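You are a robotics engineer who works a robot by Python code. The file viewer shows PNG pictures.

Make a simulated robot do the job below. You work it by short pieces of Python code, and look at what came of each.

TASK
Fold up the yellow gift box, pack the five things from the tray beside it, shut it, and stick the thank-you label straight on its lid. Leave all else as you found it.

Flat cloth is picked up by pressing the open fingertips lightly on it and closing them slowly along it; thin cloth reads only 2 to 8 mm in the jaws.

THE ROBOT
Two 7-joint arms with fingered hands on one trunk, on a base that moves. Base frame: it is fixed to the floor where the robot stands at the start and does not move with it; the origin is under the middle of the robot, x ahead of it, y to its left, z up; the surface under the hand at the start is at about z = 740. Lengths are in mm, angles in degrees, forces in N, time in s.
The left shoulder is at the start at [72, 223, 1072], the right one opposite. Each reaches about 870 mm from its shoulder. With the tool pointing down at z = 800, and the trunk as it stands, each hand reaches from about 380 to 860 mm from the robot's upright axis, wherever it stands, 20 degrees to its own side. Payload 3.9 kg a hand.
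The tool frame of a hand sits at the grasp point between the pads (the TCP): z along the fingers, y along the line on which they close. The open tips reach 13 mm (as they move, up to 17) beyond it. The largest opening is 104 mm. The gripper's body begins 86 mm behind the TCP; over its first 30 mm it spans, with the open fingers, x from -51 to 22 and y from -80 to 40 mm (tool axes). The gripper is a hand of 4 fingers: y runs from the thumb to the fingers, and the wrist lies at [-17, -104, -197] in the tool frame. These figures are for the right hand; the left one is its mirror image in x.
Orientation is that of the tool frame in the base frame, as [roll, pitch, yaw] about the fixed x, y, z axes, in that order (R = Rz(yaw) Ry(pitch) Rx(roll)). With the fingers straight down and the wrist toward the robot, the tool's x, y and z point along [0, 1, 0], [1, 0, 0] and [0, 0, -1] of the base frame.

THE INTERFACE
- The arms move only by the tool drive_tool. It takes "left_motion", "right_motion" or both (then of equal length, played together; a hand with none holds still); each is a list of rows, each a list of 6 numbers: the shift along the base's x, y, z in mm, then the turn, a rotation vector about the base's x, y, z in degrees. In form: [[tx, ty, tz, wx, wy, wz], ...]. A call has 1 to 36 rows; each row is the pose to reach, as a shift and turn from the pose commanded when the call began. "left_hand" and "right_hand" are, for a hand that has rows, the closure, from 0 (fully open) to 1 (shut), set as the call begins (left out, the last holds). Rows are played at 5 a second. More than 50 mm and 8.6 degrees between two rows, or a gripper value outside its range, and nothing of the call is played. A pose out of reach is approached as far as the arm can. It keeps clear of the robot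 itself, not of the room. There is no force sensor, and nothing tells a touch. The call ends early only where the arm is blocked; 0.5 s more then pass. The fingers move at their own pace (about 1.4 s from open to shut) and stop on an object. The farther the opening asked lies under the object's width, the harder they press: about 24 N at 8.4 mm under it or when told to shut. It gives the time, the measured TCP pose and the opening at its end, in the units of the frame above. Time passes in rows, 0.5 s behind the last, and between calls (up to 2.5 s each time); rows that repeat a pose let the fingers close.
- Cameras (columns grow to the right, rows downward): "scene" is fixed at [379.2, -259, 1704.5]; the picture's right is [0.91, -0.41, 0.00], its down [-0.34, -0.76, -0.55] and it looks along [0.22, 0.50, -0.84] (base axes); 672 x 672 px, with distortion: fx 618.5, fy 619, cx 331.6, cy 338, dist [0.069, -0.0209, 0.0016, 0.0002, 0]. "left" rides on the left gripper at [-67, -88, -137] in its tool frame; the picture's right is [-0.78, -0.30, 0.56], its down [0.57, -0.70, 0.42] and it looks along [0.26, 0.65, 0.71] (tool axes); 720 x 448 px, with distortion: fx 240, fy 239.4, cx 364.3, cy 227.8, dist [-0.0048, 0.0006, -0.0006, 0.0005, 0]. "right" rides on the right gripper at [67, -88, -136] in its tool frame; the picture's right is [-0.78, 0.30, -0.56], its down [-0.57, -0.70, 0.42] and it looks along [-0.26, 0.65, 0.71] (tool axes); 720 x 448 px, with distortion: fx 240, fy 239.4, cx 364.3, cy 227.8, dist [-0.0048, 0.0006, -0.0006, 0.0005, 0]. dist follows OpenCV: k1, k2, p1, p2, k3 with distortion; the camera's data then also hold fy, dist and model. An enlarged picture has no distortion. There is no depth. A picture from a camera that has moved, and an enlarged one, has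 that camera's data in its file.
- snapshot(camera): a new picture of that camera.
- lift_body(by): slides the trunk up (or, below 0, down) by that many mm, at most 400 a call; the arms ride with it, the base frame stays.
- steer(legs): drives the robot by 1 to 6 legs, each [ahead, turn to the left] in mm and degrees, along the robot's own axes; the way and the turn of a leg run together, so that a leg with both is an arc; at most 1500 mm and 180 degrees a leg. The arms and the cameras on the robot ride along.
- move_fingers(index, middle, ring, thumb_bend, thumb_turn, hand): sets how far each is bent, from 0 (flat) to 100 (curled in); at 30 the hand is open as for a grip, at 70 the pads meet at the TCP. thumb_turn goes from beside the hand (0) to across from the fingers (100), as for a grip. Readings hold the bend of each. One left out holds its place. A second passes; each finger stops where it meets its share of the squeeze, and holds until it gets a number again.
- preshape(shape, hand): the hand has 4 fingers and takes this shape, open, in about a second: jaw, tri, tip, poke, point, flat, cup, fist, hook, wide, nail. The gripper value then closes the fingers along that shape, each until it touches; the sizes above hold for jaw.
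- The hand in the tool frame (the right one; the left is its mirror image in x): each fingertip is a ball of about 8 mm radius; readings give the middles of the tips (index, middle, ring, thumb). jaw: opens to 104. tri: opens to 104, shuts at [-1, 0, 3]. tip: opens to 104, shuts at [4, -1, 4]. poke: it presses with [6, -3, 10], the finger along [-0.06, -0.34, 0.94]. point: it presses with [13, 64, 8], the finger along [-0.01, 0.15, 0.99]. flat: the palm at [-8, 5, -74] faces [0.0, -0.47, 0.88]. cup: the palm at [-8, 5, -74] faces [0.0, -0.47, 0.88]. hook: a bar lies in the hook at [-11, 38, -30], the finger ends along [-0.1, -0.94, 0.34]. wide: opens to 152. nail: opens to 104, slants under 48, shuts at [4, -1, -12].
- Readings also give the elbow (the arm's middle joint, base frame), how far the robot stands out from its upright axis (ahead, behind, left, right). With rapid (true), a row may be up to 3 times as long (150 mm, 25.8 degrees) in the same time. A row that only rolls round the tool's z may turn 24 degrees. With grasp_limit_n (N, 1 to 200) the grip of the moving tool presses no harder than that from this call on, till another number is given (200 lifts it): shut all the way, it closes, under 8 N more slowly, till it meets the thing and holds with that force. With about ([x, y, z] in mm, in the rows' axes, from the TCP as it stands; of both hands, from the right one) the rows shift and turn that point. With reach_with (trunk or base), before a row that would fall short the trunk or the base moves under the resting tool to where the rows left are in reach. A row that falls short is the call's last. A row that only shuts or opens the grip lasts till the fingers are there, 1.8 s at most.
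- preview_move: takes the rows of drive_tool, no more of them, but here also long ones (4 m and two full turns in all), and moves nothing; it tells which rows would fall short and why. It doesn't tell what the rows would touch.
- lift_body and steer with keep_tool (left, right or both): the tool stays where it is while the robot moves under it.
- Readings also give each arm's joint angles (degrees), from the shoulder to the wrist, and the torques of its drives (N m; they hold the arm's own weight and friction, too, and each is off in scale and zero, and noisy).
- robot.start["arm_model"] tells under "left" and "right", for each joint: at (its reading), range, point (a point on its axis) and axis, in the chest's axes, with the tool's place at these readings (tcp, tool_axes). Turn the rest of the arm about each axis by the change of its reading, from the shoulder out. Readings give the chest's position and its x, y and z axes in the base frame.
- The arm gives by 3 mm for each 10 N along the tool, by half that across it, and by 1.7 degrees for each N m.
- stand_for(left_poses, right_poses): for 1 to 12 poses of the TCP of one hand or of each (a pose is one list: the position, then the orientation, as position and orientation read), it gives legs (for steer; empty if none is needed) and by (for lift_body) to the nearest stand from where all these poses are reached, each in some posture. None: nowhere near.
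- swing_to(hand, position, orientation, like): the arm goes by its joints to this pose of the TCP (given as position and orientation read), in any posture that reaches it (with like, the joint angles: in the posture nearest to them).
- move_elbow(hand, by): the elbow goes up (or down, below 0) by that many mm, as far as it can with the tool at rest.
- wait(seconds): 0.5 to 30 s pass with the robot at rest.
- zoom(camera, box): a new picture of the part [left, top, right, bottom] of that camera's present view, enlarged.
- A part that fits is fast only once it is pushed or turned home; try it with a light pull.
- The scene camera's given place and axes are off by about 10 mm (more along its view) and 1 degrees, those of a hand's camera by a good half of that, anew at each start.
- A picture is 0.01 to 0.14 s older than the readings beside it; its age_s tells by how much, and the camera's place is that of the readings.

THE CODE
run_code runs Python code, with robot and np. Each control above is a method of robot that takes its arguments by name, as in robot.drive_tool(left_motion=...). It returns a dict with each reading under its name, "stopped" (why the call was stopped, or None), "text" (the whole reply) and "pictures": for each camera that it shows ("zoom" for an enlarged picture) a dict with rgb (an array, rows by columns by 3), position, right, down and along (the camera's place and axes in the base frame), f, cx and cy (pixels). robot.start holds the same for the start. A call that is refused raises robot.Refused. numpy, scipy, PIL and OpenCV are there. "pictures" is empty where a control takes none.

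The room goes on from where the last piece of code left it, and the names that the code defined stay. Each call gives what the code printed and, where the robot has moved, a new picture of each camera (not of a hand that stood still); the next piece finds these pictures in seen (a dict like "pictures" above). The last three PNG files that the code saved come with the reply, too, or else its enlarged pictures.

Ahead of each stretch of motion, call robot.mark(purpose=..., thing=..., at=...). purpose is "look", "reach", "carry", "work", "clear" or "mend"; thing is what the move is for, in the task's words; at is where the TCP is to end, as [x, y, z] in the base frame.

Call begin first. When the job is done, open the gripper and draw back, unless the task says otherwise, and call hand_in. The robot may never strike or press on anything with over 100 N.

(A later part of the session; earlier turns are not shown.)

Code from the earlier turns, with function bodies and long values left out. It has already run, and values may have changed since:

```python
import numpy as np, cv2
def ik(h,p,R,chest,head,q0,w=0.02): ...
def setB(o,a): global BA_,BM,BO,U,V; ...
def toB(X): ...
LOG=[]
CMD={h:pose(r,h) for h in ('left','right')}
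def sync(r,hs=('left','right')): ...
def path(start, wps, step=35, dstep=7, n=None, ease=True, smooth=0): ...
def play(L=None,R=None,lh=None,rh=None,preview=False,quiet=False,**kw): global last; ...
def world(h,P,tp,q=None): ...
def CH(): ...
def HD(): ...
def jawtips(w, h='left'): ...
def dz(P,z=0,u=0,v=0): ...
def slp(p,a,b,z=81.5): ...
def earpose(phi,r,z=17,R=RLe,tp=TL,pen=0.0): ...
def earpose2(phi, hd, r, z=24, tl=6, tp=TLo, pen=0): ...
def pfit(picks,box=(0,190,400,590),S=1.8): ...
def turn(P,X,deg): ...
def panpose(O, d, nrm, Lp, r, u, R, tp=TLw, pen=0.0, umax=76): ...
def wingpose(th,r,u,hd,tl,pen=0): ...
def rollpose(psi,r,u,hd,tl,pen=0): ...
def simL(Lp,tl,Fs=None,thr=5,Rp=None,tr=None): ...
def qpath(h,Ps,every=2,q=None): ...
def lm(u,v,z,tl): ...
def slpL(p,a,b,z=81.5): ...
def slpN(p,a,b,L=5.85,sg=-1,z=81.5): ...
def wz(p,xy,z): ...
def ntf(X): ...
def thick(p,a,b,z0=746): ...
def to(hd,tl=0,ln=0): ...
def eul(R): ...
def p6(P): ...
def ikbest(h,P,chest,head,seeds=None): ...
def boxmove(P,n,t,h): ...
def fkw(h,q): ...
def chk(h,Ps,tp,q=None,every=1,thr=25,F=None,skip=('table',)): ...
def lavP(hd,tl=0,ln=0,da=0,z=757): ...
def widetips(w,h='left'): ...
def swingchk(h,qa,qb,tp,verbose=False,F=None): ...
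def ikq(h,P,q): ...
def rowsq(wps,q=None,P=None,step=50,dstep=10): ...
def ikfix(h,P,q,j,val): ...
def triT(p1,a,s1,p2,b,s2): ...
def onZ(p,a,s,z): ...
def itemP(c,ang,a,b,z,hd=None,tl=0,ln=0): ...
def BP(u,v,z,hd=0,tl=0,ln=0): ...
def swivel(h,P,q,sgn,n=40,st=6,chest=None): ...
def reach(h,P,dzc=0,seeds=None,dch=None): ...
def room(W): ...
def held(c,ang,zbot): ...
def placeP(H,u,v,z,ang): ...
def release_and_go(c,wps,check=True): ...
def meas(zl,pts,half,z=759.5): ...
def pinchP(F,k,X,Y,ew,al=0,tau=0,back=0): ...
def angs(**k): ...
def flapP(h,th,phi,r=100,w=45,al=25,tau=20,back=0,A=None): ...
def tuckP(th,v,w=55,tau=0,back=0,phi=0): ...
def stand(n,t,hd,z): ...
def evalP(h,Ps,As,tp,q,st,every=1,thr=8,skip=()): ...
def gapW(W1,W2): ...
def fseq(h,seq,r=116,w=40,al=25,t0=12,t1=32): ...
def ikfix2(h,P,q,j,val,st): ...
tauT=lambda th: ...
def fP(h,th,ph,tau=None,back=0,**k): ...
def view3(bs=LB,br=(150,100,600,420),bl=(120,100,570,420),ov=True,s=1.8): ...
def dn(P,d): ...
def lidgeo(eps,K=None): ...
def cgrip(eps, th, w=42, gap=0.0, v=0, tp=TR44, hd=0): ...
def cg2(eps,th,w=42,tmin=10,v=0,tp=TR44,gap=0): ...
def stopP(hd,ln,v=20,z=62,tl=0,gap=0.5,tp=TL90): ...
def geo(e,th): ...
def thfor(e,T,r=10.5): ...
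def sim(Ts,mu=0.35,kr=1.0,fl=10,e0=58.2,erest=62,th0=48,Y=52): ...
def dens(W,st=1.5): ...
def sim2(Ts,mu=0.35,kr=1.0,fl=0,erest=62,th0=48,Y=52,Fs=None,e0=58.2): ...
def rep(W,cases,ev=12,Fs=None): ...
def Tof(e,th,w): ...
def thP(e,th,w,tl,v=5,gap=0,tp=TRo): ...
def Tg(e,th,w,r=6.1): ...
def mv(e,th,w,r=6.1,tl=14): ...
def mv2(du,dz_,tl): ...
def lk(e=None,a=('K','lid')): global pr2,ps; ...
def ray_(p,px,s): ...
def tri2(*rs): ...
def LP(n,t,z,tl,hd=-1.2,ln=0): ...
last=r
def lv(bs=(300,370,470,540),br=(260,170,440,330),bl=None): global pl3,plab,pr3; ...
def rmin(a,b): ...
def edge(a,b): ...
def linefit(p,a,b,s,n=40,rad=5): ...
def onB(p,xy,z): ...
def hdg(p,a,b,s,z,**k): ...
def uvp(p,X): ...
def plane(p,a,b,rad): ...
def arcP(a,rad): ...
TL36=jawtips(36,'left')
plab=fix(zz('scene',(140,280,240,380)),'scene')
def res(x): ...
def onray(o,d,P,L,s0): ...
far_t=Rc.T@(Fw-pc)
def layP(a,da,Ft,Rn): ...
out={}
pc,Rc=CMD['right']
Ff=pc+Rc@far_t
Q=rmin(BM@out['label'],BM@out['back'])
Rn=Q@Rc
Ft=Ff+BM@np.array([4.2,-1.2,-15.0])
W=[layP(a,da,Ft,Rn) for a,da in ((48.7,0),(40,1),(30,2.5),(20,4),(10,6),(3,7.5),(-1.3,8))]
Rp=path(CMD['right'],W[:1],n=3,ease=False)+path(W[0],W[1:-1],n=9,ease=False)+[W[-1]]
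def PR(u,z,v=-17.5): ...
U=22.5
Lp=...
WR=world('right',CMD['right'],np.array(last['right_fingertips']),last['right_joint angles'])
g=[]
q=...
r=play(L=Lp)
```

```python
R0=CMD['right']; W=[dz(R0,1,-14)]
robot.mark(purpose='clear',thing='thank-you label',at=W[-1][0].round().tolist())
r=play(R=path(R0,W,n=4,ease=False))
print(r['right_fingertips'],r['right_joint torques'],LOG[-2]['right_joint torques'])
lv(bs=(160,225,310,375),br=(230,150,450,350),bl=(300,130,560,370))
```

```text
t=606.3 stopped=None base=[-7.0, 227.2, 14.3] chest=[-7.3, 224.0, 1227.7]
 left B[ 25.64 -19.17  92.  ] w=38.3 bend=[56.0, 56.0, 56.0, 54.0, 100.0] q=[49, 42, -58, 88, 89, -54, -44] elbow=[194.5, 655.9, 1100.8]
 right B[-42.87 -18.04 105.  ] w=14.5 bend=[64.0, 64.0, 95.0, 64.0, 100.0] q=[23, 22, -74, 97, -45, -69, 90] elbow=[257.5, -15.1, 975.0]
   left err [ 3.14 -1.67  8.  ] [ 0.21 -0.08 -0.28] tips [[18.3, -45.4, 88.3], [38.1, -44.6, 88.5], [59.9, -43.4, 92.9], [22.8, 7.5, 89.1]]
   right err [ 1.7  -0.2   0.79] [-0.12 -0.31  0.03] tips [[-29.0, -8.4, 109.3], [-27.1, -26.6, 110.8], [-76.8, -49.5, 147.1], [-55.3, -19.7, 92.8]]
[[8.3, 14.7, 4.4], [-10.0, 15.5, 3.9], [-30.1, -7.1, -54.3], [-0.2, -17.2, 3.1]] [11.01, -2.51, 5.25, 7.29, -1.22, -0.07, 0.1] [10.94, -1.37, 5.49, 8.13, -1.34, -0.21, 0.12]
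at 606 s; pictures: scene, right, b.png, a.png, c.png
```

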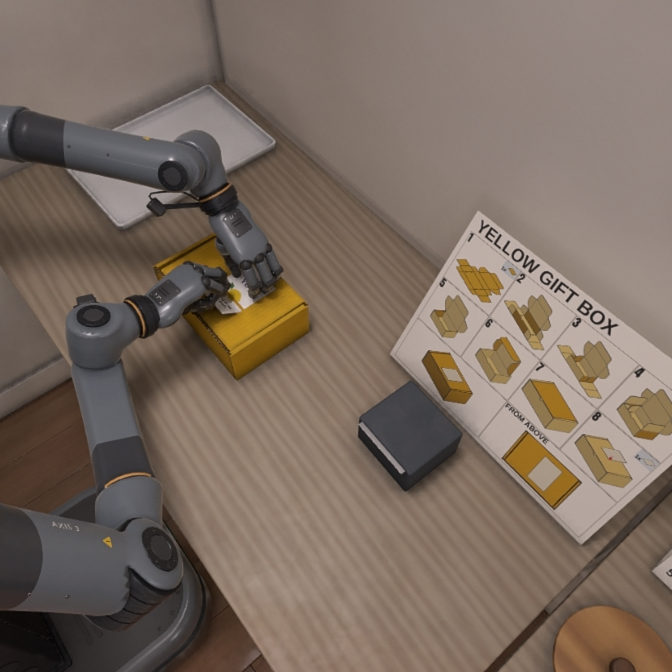

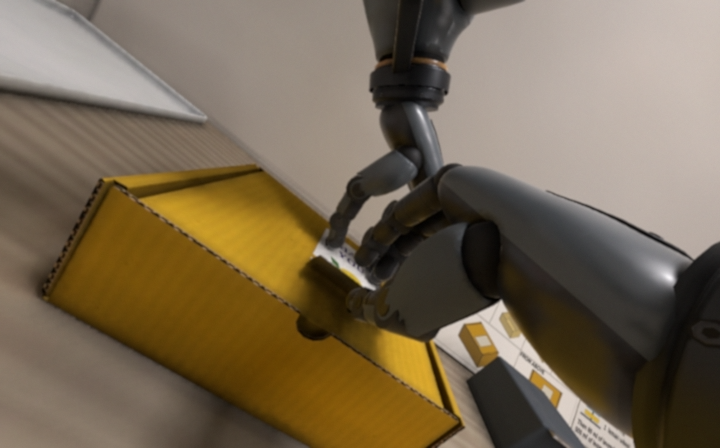

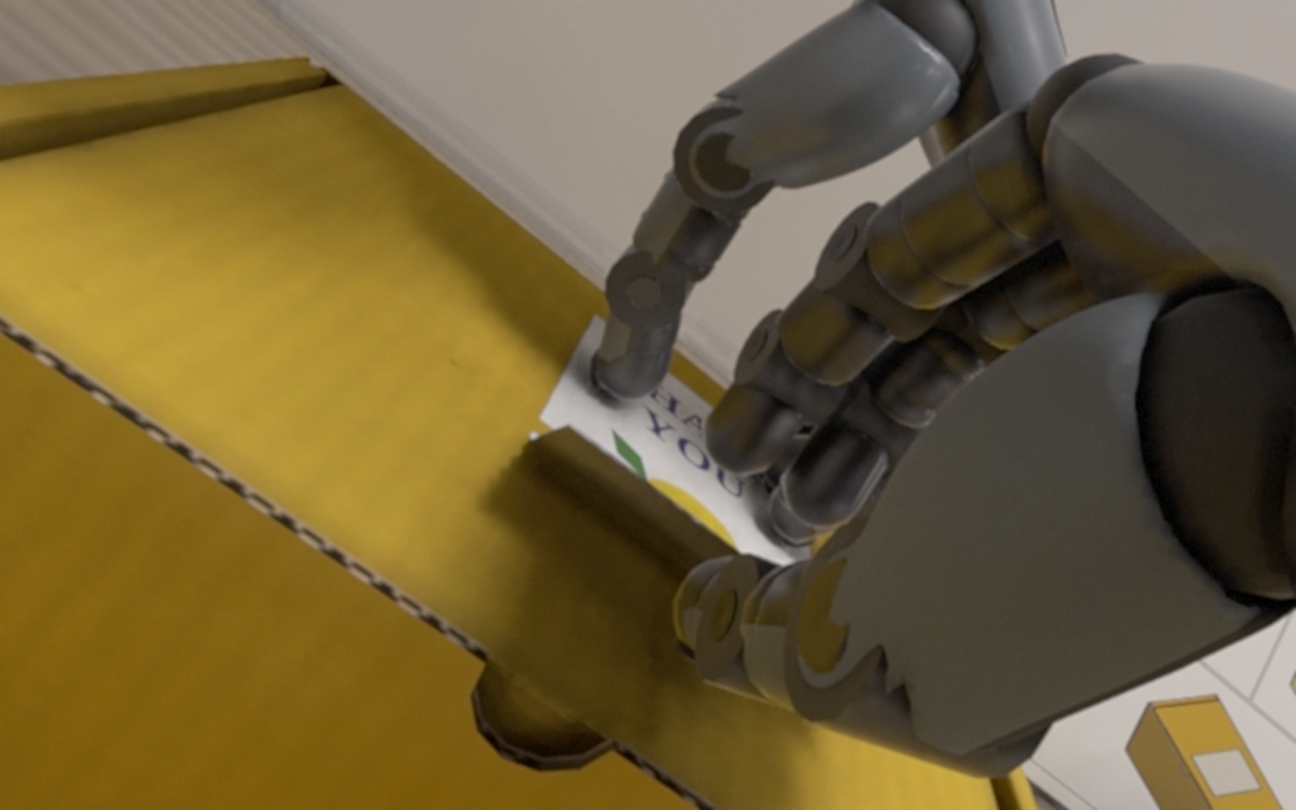

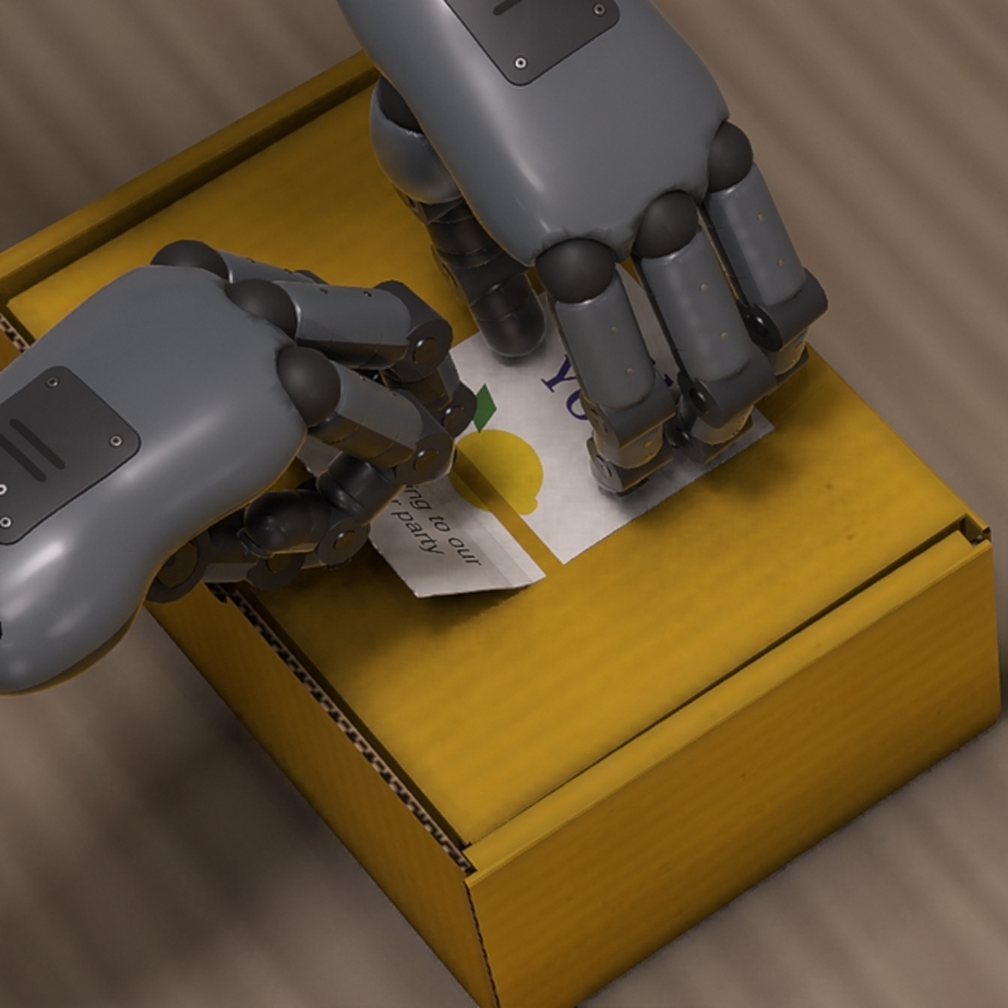

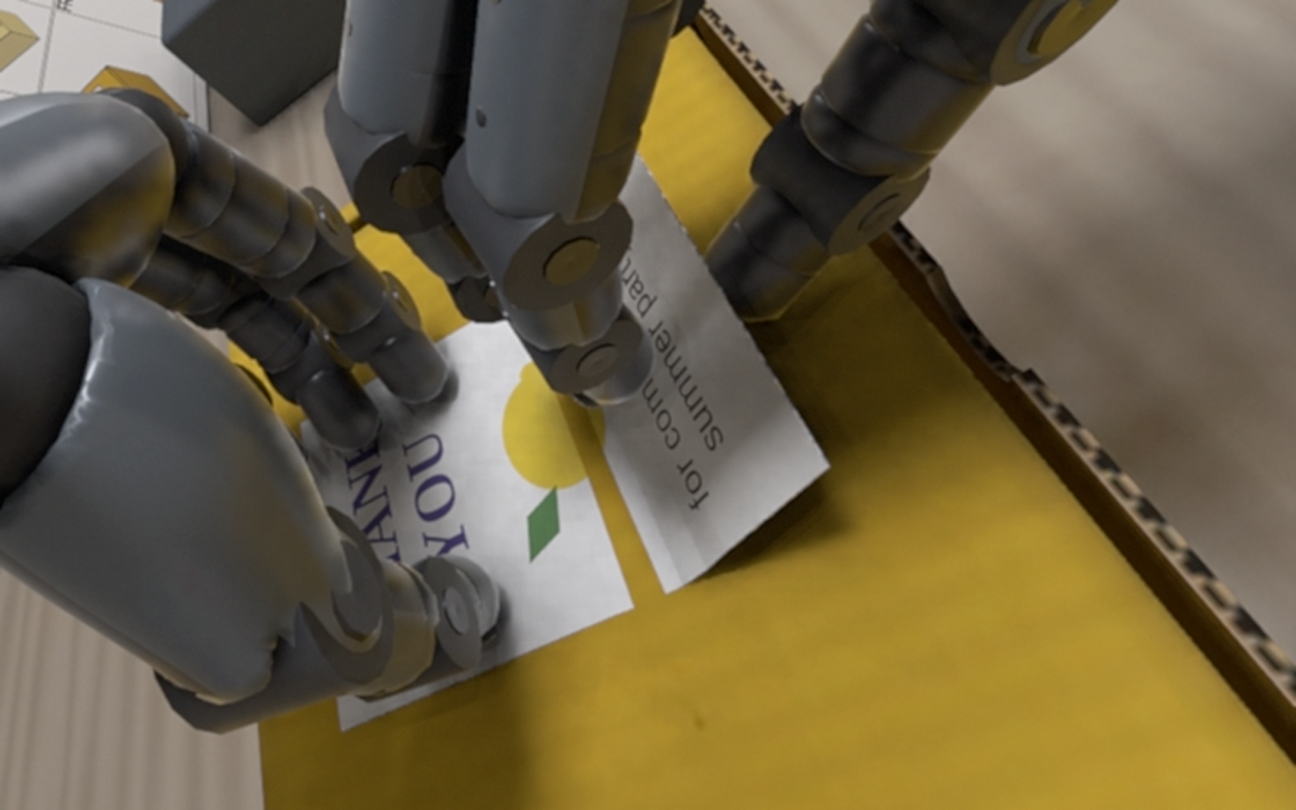

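```python
R0=CMD['right']; W=[dz(R0,0,-12),dz(R0,4,-32)]
chk('right',W,np.array(last['right_fingertips']))
robot.mark(purpose='clear',thing='thank-you label',at=W[-1][0].round().tolist())
r=play(R=path(R0,W,n=6,ease=False))
lv(bs=(160,225,310,375),br=(230,150,450,350),bl=(300,130,560,370))
```

```text
0 [21, 23, -75, 98, -46, -70, 91] e0 wallL 563(cam) wallB 395(midM) low 86(thT) [('F/thT', 5.4), ('lid/thT', 6.0), ('tuck/thT', 8.0), ('F/thM', 10.3)]
1 [20, 23, -76, 101, -48, -73, 90] e0 wallL 564(cam) wallB 415(midM) low 90(thT) [('F/thT', 9.1), ('lid/thT', 15.7), ('tuck/thT', 15.9)]
t=608.0 stopped=None base=[-7.0, 227.2, 14.3] chest=[-8.3, 225.1, 1226.8]
 left B[ 25.66 -19.07  92.4 ] w=36.5 bend=[56.0, 56.0, 56.0, 56.0, 100.0] q=[49, 42, -58, 88, 89, -55, -44] elbow=[195.9, 653.2, 1103.4]
 right B[-75.74 -16.76 109.1 ] w=14.5 bend=[64.0, 64.0, 95.0, 64.0, 100.0] q=[20, 23, -76, 101, -48, -73, 90] elbow=[245.8, -24.9, 970.2]
   left err [ 3.16 -1.57  8.4 ] [ 0.31 -0.07 -0.28] tips [[18.3, -45.3, 88.7], [38.1, -44.5, 88.8], [60.0, -43.3, 93.3], [22.9, 7.1, 89.3]]
   right err [0.83 1.08 0.89] [-0.12 -0.31  0.03] tips [[-61.8, -7.1, 113.4], [-60.0, -25.3, 114.9], [-109.6, -48.2, 151.2], [-88.2, -18.4, 96.9]]
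at 608 s; pictures: scene, right, b.png, a.png, c.png
```

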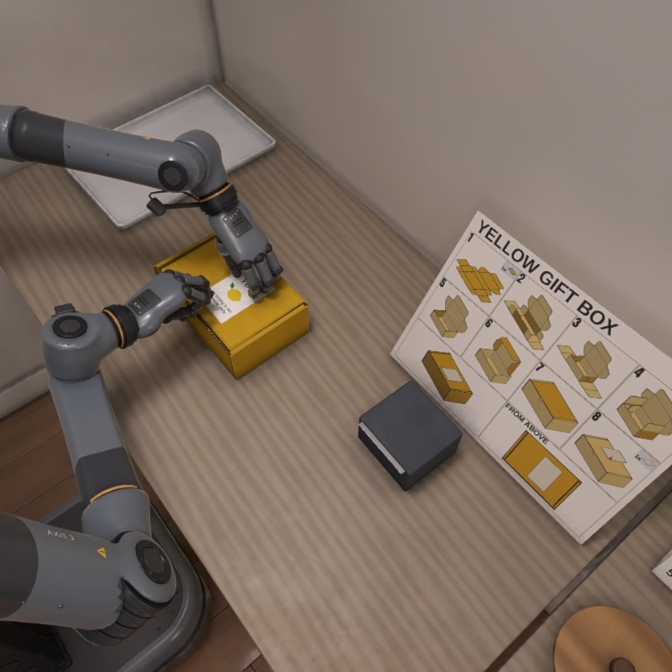

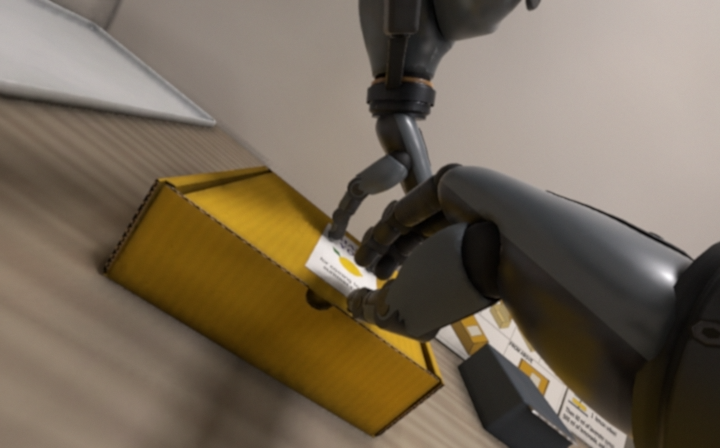

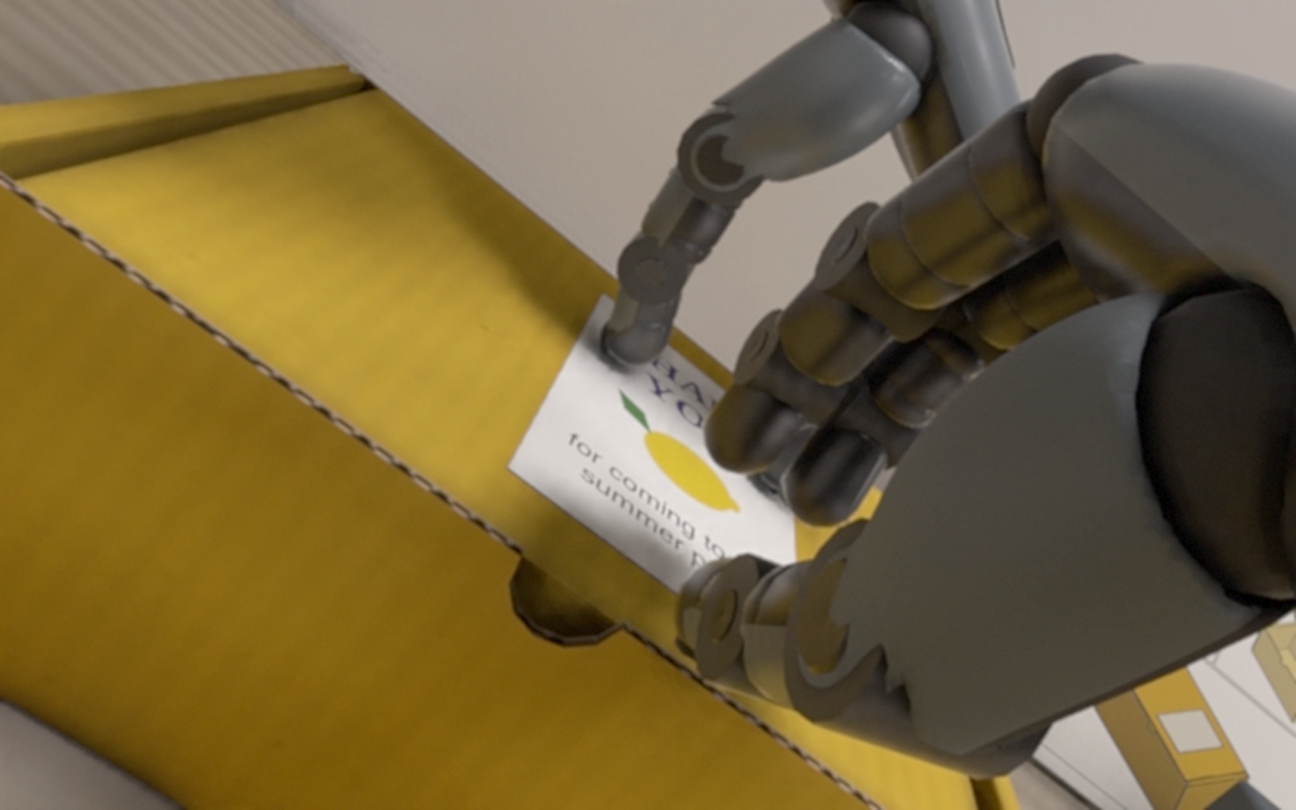

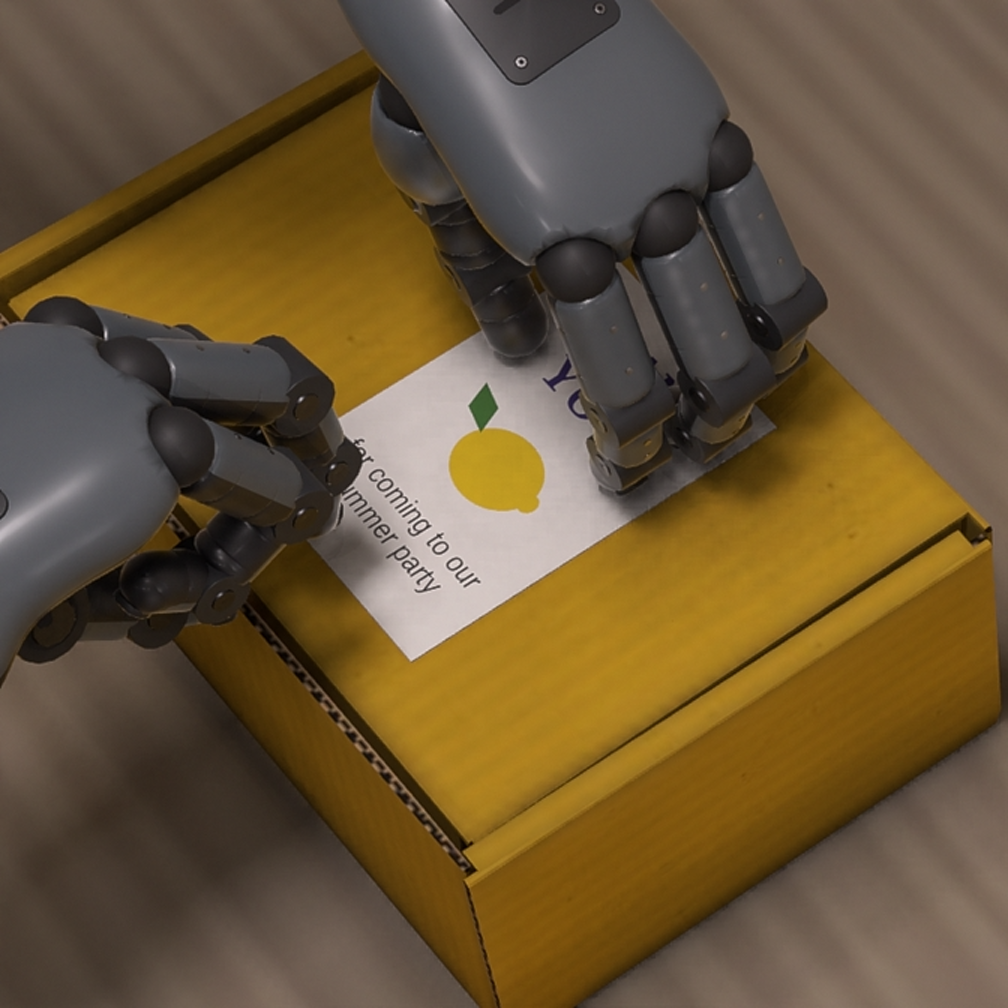

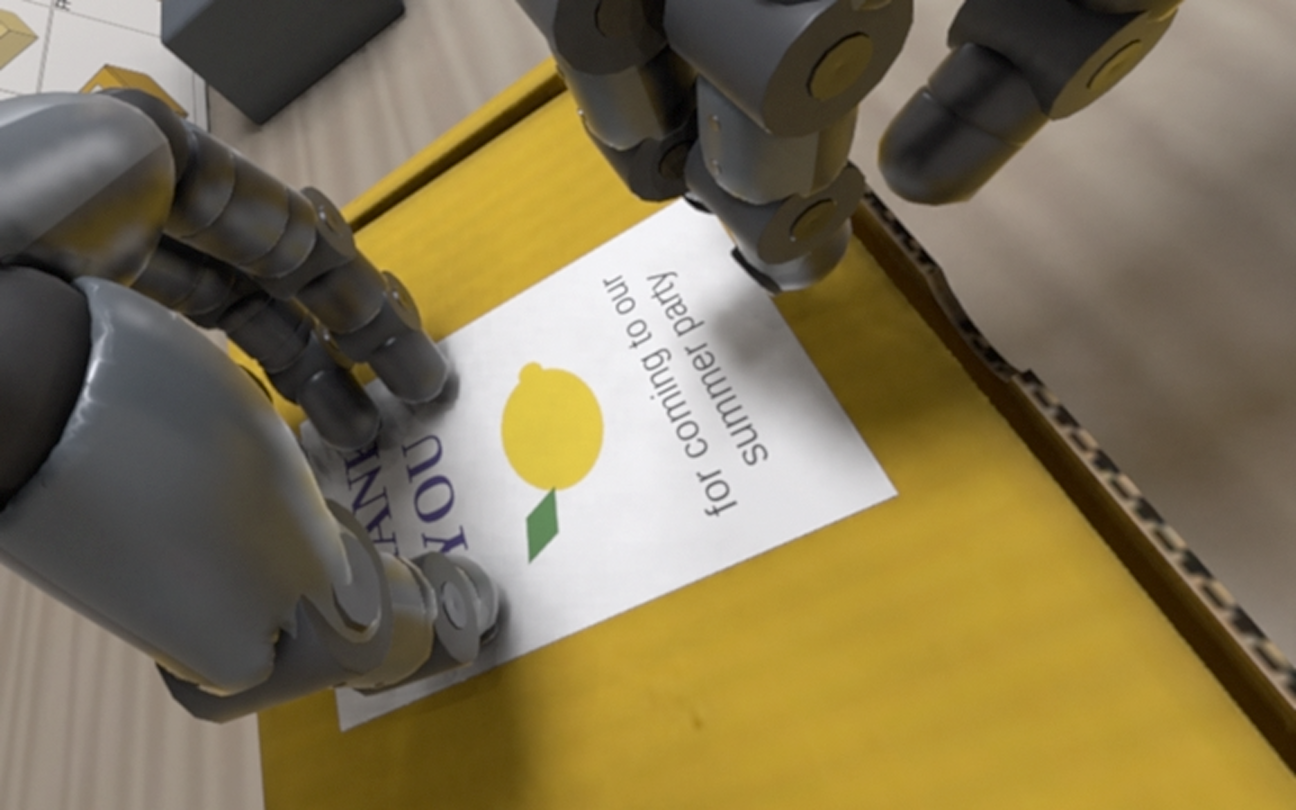

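```python
RH=BP(-200,-120,215,4,28)
Rp=path(CMD['right'],[dz(CMD['right'],18,-40,-5),RH],n=10,smooth=1)
def press(u0,u,z): return [PR(u0,92),PR(u0+(u-u0)*0.25,99),PR(u0+(u-u0)*0.75,100),PR(u,96),PR(u,91),PR(u,z+2.5),PR(u,z),PR(u,z),PR(u,z),PR(u,z)]
Lp=press(22.5,42,85.5)+press(42,1,84.3)+press(1,-37,83.2)
q=np.array(last['left_joint angles'],float)
q=chk('left',Lp,TL36,every=10)
chk('right',Rp,jawtips(104,'right'),every=3)
print(gapW(world('left',Lp[-1],TL36,q),world('right',RH,jawtips(104,'right'))))
robot.mark(purpose='work',thing='thank-you label',at=Lp[-1][0].round().tolist())
r=play(L=Lp,R=Rp,rh=0.0)
print(r['left_joint torques'])
lv(bs=(160,225,310,375),br=(200,150,450,380),bl=(240,130,520,400))
```

```text
0 [48, 43, -58, 88, 89, -54, -44] e0 wallL 279(elbow) wallB 294(palm) low 79(midT) [('lid/midT', -4.8), ('lid/idxT', -3.9), ('lid/thT', -3.8), ('lid/ringT', -1.5)]
10 [50, 40, -58, 82, 91, -56, -48] e0 wallL 294(elbow) wallB 275(palm) low 79(midT) [('lid/midT', -5.4), ('lid/idxT', -4.5), ('lid/thT', -4.4), ('lid/ringT', -2.1)]
20 [46, 46, -59, 94, 87, -53, -41] e0 wallL 265(elbow) wallB 316(palm) low 79(midT) [('lid/midT', -4.1), ('lid/idxT', -3.2), ('lid/thT', -3.2), ('lid/ringT', -0.8)]
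29 [42, 49, -60, 103, 83, -50, -36] e0 wallL 246(elbow) wallB 354(palm) low 70(midT) [('lid/ringT', -8.4), ('lid/midT', -7.4), ('lid/thT', -6.8), ('lid/idxT', -6.6)]
0 [19, 24, -77, 103, -48, -74, 89] e0 wallL 565(cam) wallB 393(midT) low 72(thT) []
3 [15, 30, -78, 116, -50, -79, 85] e0 wallL 589(cam) wallB 441(midT) low 106(thT) []
6 [10, 39, -78, 132, -49, -83, 81] e0 wallL 634(cam) wallB 478(ringT) low 149(thT) []
9 [-7, 40, -70, 142, -53, -77, 70] e0 wallL 667(cam) wallB 504(ringT) low 180(thT) []
(122, 'palm', 'idxT')
t=610.3 stopped=None base=[-7.0, 227.2, 14.3] chest=[-7.9, 225.2, 1226.5]
 left B[ 42.77 -18.96  93.1 ] w=36.0 bend=[56.0, 56.0, 56.0, 57.0, 100.0] q=[50, 40, -58, 82, 91, -56, -47] elbow=[209.8, 642.3, 1103.1]
 right B[-188.25 -109.59  205.5 ] w=94.1 bend=[31.0, 30.0, 95.0, 35.0, 97.0] q=[8, 44, -78, 140, -48, -85, 79] elbow=[208.3, -136.0, 1001.9]
   left err [79.77 -1.46  9.9 ] [ 0.21 -0.08 -0.28] tips [[35.4, -45.2, 89.4], [55.2, -44.4, 89.6], [77.1, -43.2, 94.0], [40.0, 7.2, 89.9]]
   right err [11.75 10.41 -9.5 ] [-0.16 -0.51  0.22] tips [[-136.2, -93.5, 231.0], [-133.4, -117.0, 230.6], [-218.1, -141.8, 249.9], [-240.0, -113.6, 175.7]]
[10.89, 4.06, 3.66, 1.28, -0.45, -0.02, -0.16]
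at 612 s; pictures: scene, right, left, b.png, a.png, c.png
```

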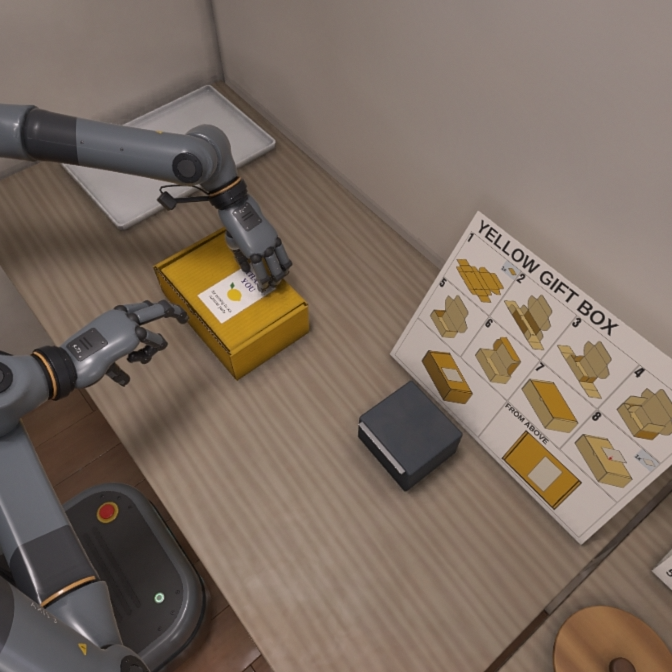

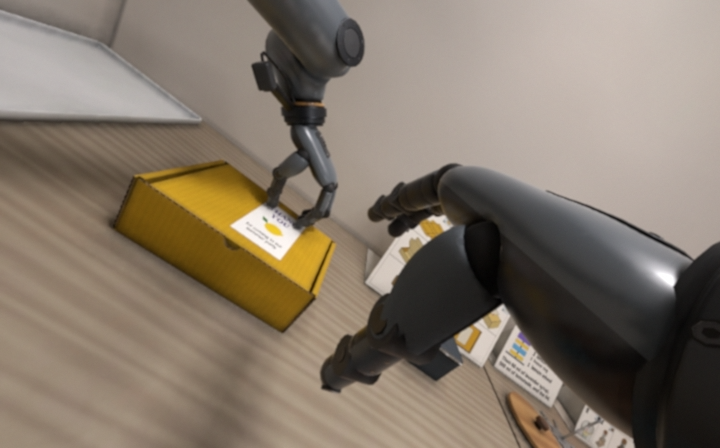

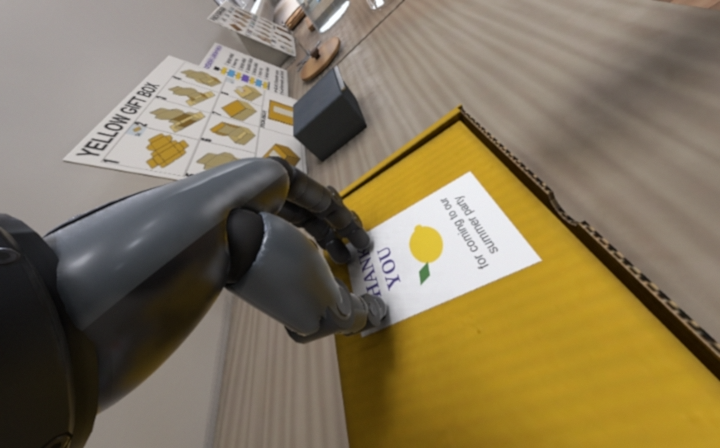

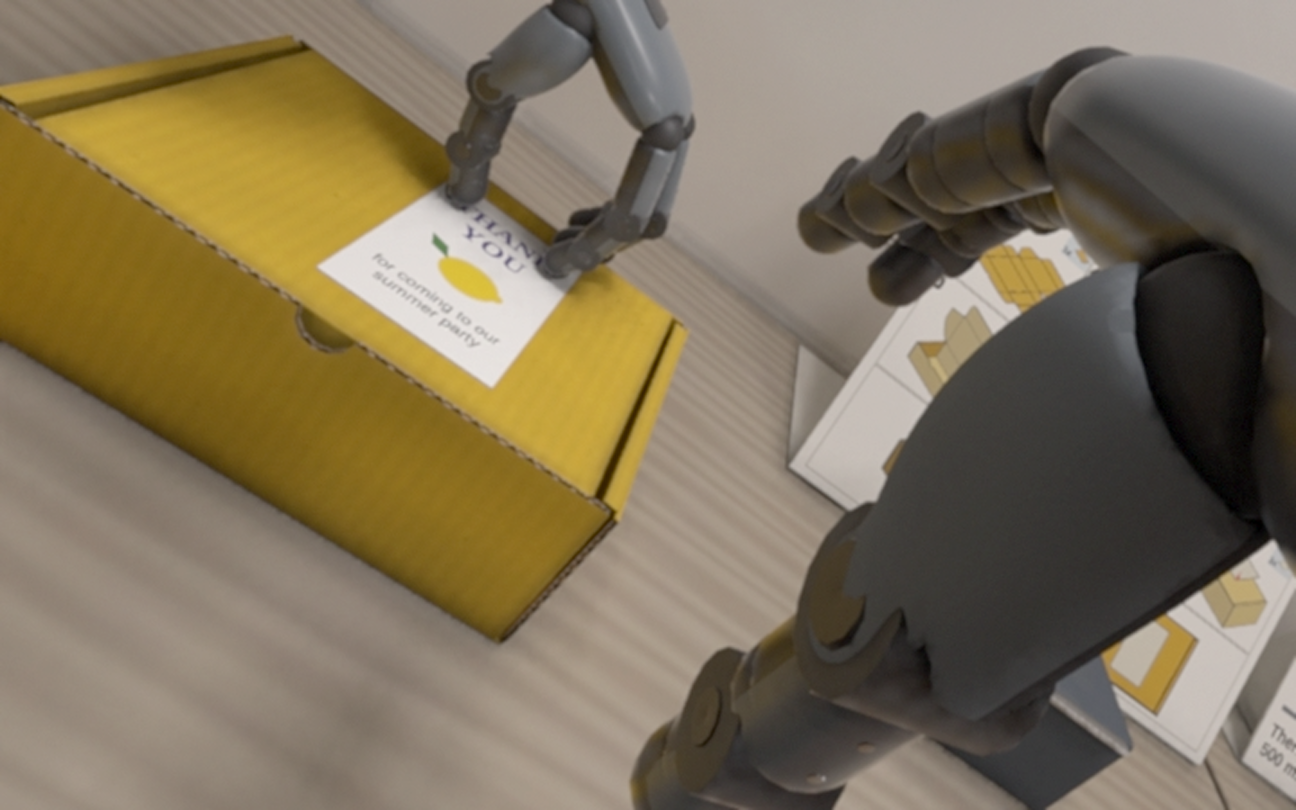

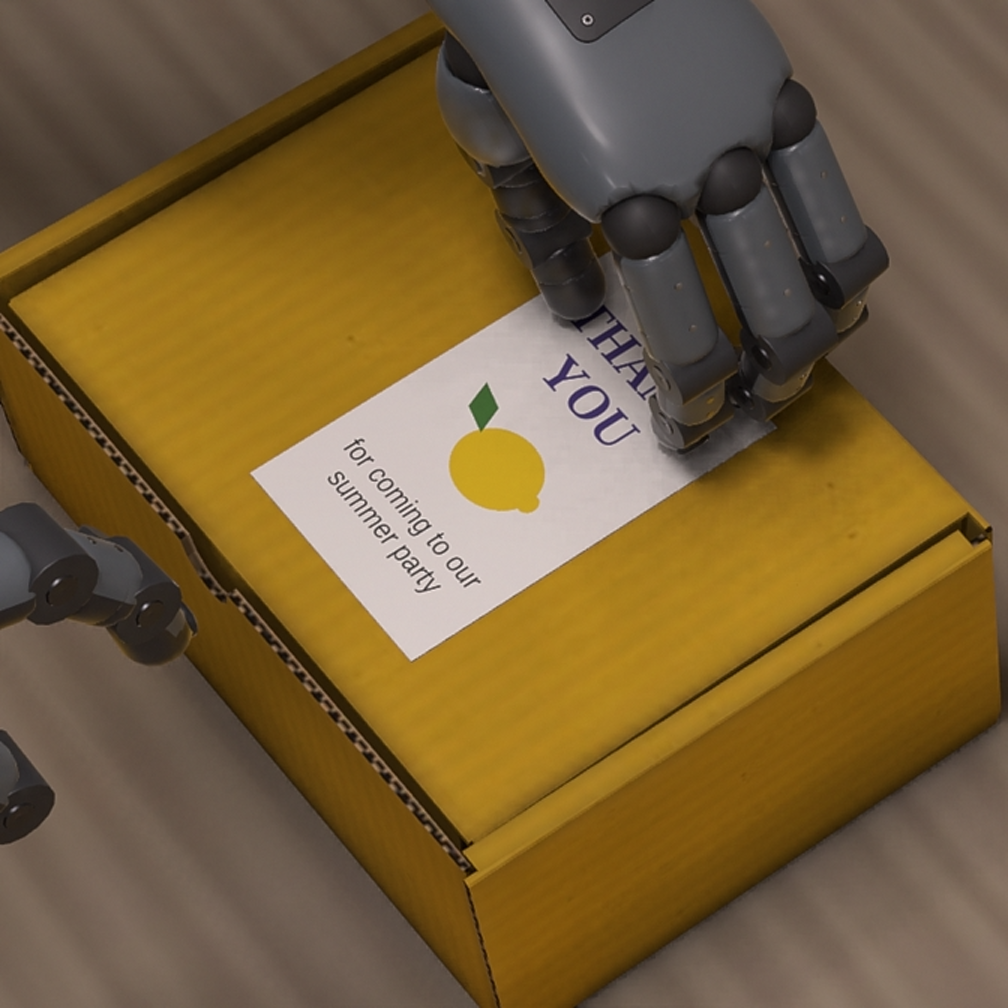

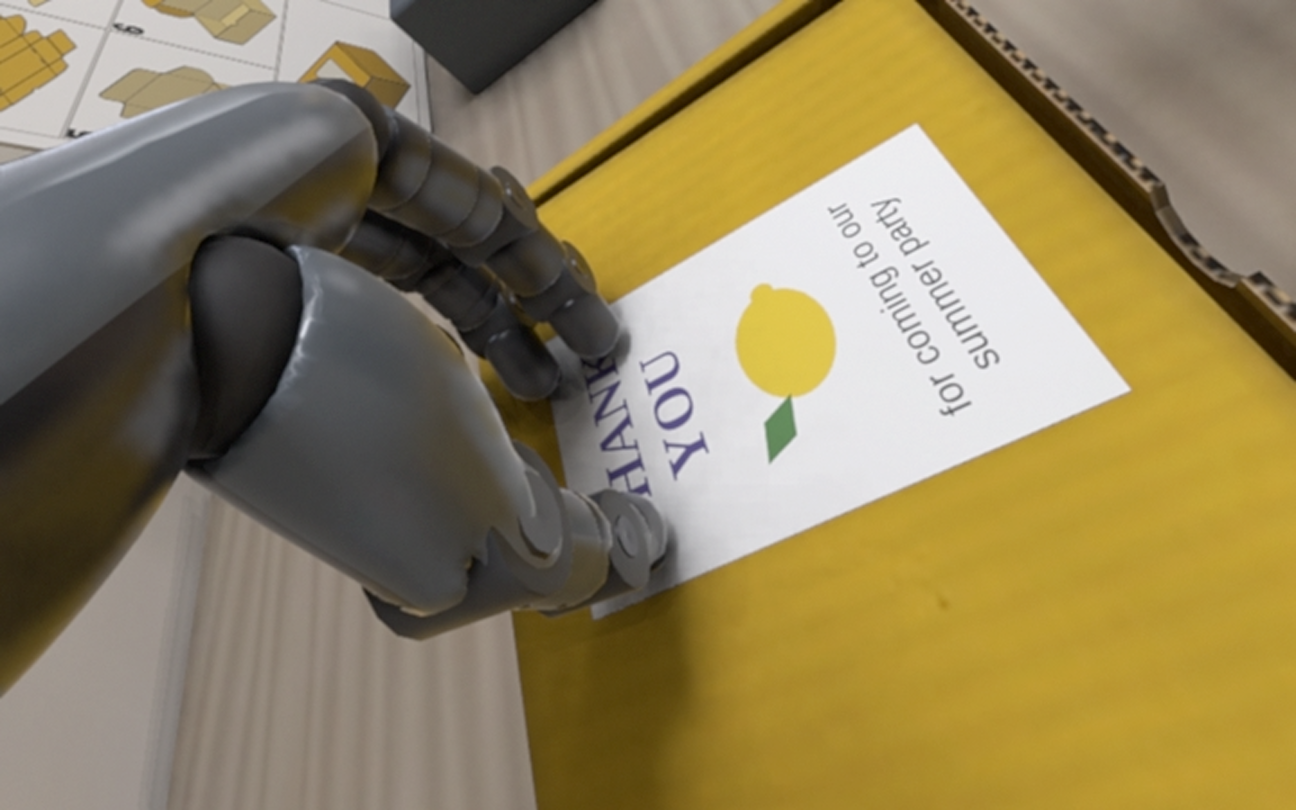

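```python
CMD['left']=PR(42,85.5); sync(last,('right',))
Lp=press(42,1,84.0)+press(1,-37,82.8)
print(gapW(world('left',Lp[-1],TL36,q),world('right',CMD['right'],jawtips(104,'right'),last['right_joint angles'])))
robot.mark(purpose='work',thing='thank-you label',at=Lp[-1][0].round().tolist())
r=play(L=Lp)
print(r['left_joint torques'])
lv(bs=(160,225,310,375),br=(160,150,400,340),bl=(240,130,520,400))
```

```text
(104, 'palm', 'idxT')
t=616.1 stopped=None base=[-7.0, 227.2, 14.3] chest=[-8.9, 224.7, 1225.0]
 left B[-35.02 -18.47  90.5 ] w=36.4 bend=[56.0, 56.0, 56.0, 56.0, 100.0] q=[43, 50, -60, 104, 82, -51, -35] elbow=[158.9, 681.6, 1100.9]
 right B[-188.32 -109.88  205.  ] w=94.1 bend=[31.0, 30.0, 95.0, 35.0, 97.0] q=[8, 44, -78, 140, -48, -85, 79] elbow=[207.8, -134.6, 994.7]
   left err [ 1.98 -0.97  7.7 ] [ 0.61 -0.15 -0.18] tips [[-42.3, -44.7, 86.6], [-22.5, -43.9, 86.8], [-0.7, -42.7, 91.3], [-37.8, 7.8, 87.5]]
   right err [-0.08 -0.29 -0.5 ] [-0.1  -0.01 -0.1 ] tips [[-136.3, -93.9, 230.4], [-133.5, -117.3, 230.1], [-218.2, -142.0, 249.5], [-240.1, -113.9, 175.2]]
[8.38, 3.93, 3.34, 0.85, -0.41, -0.16, -0.16]
at 617 s; pictures: scene, left, b.png, a.png, c.png
```

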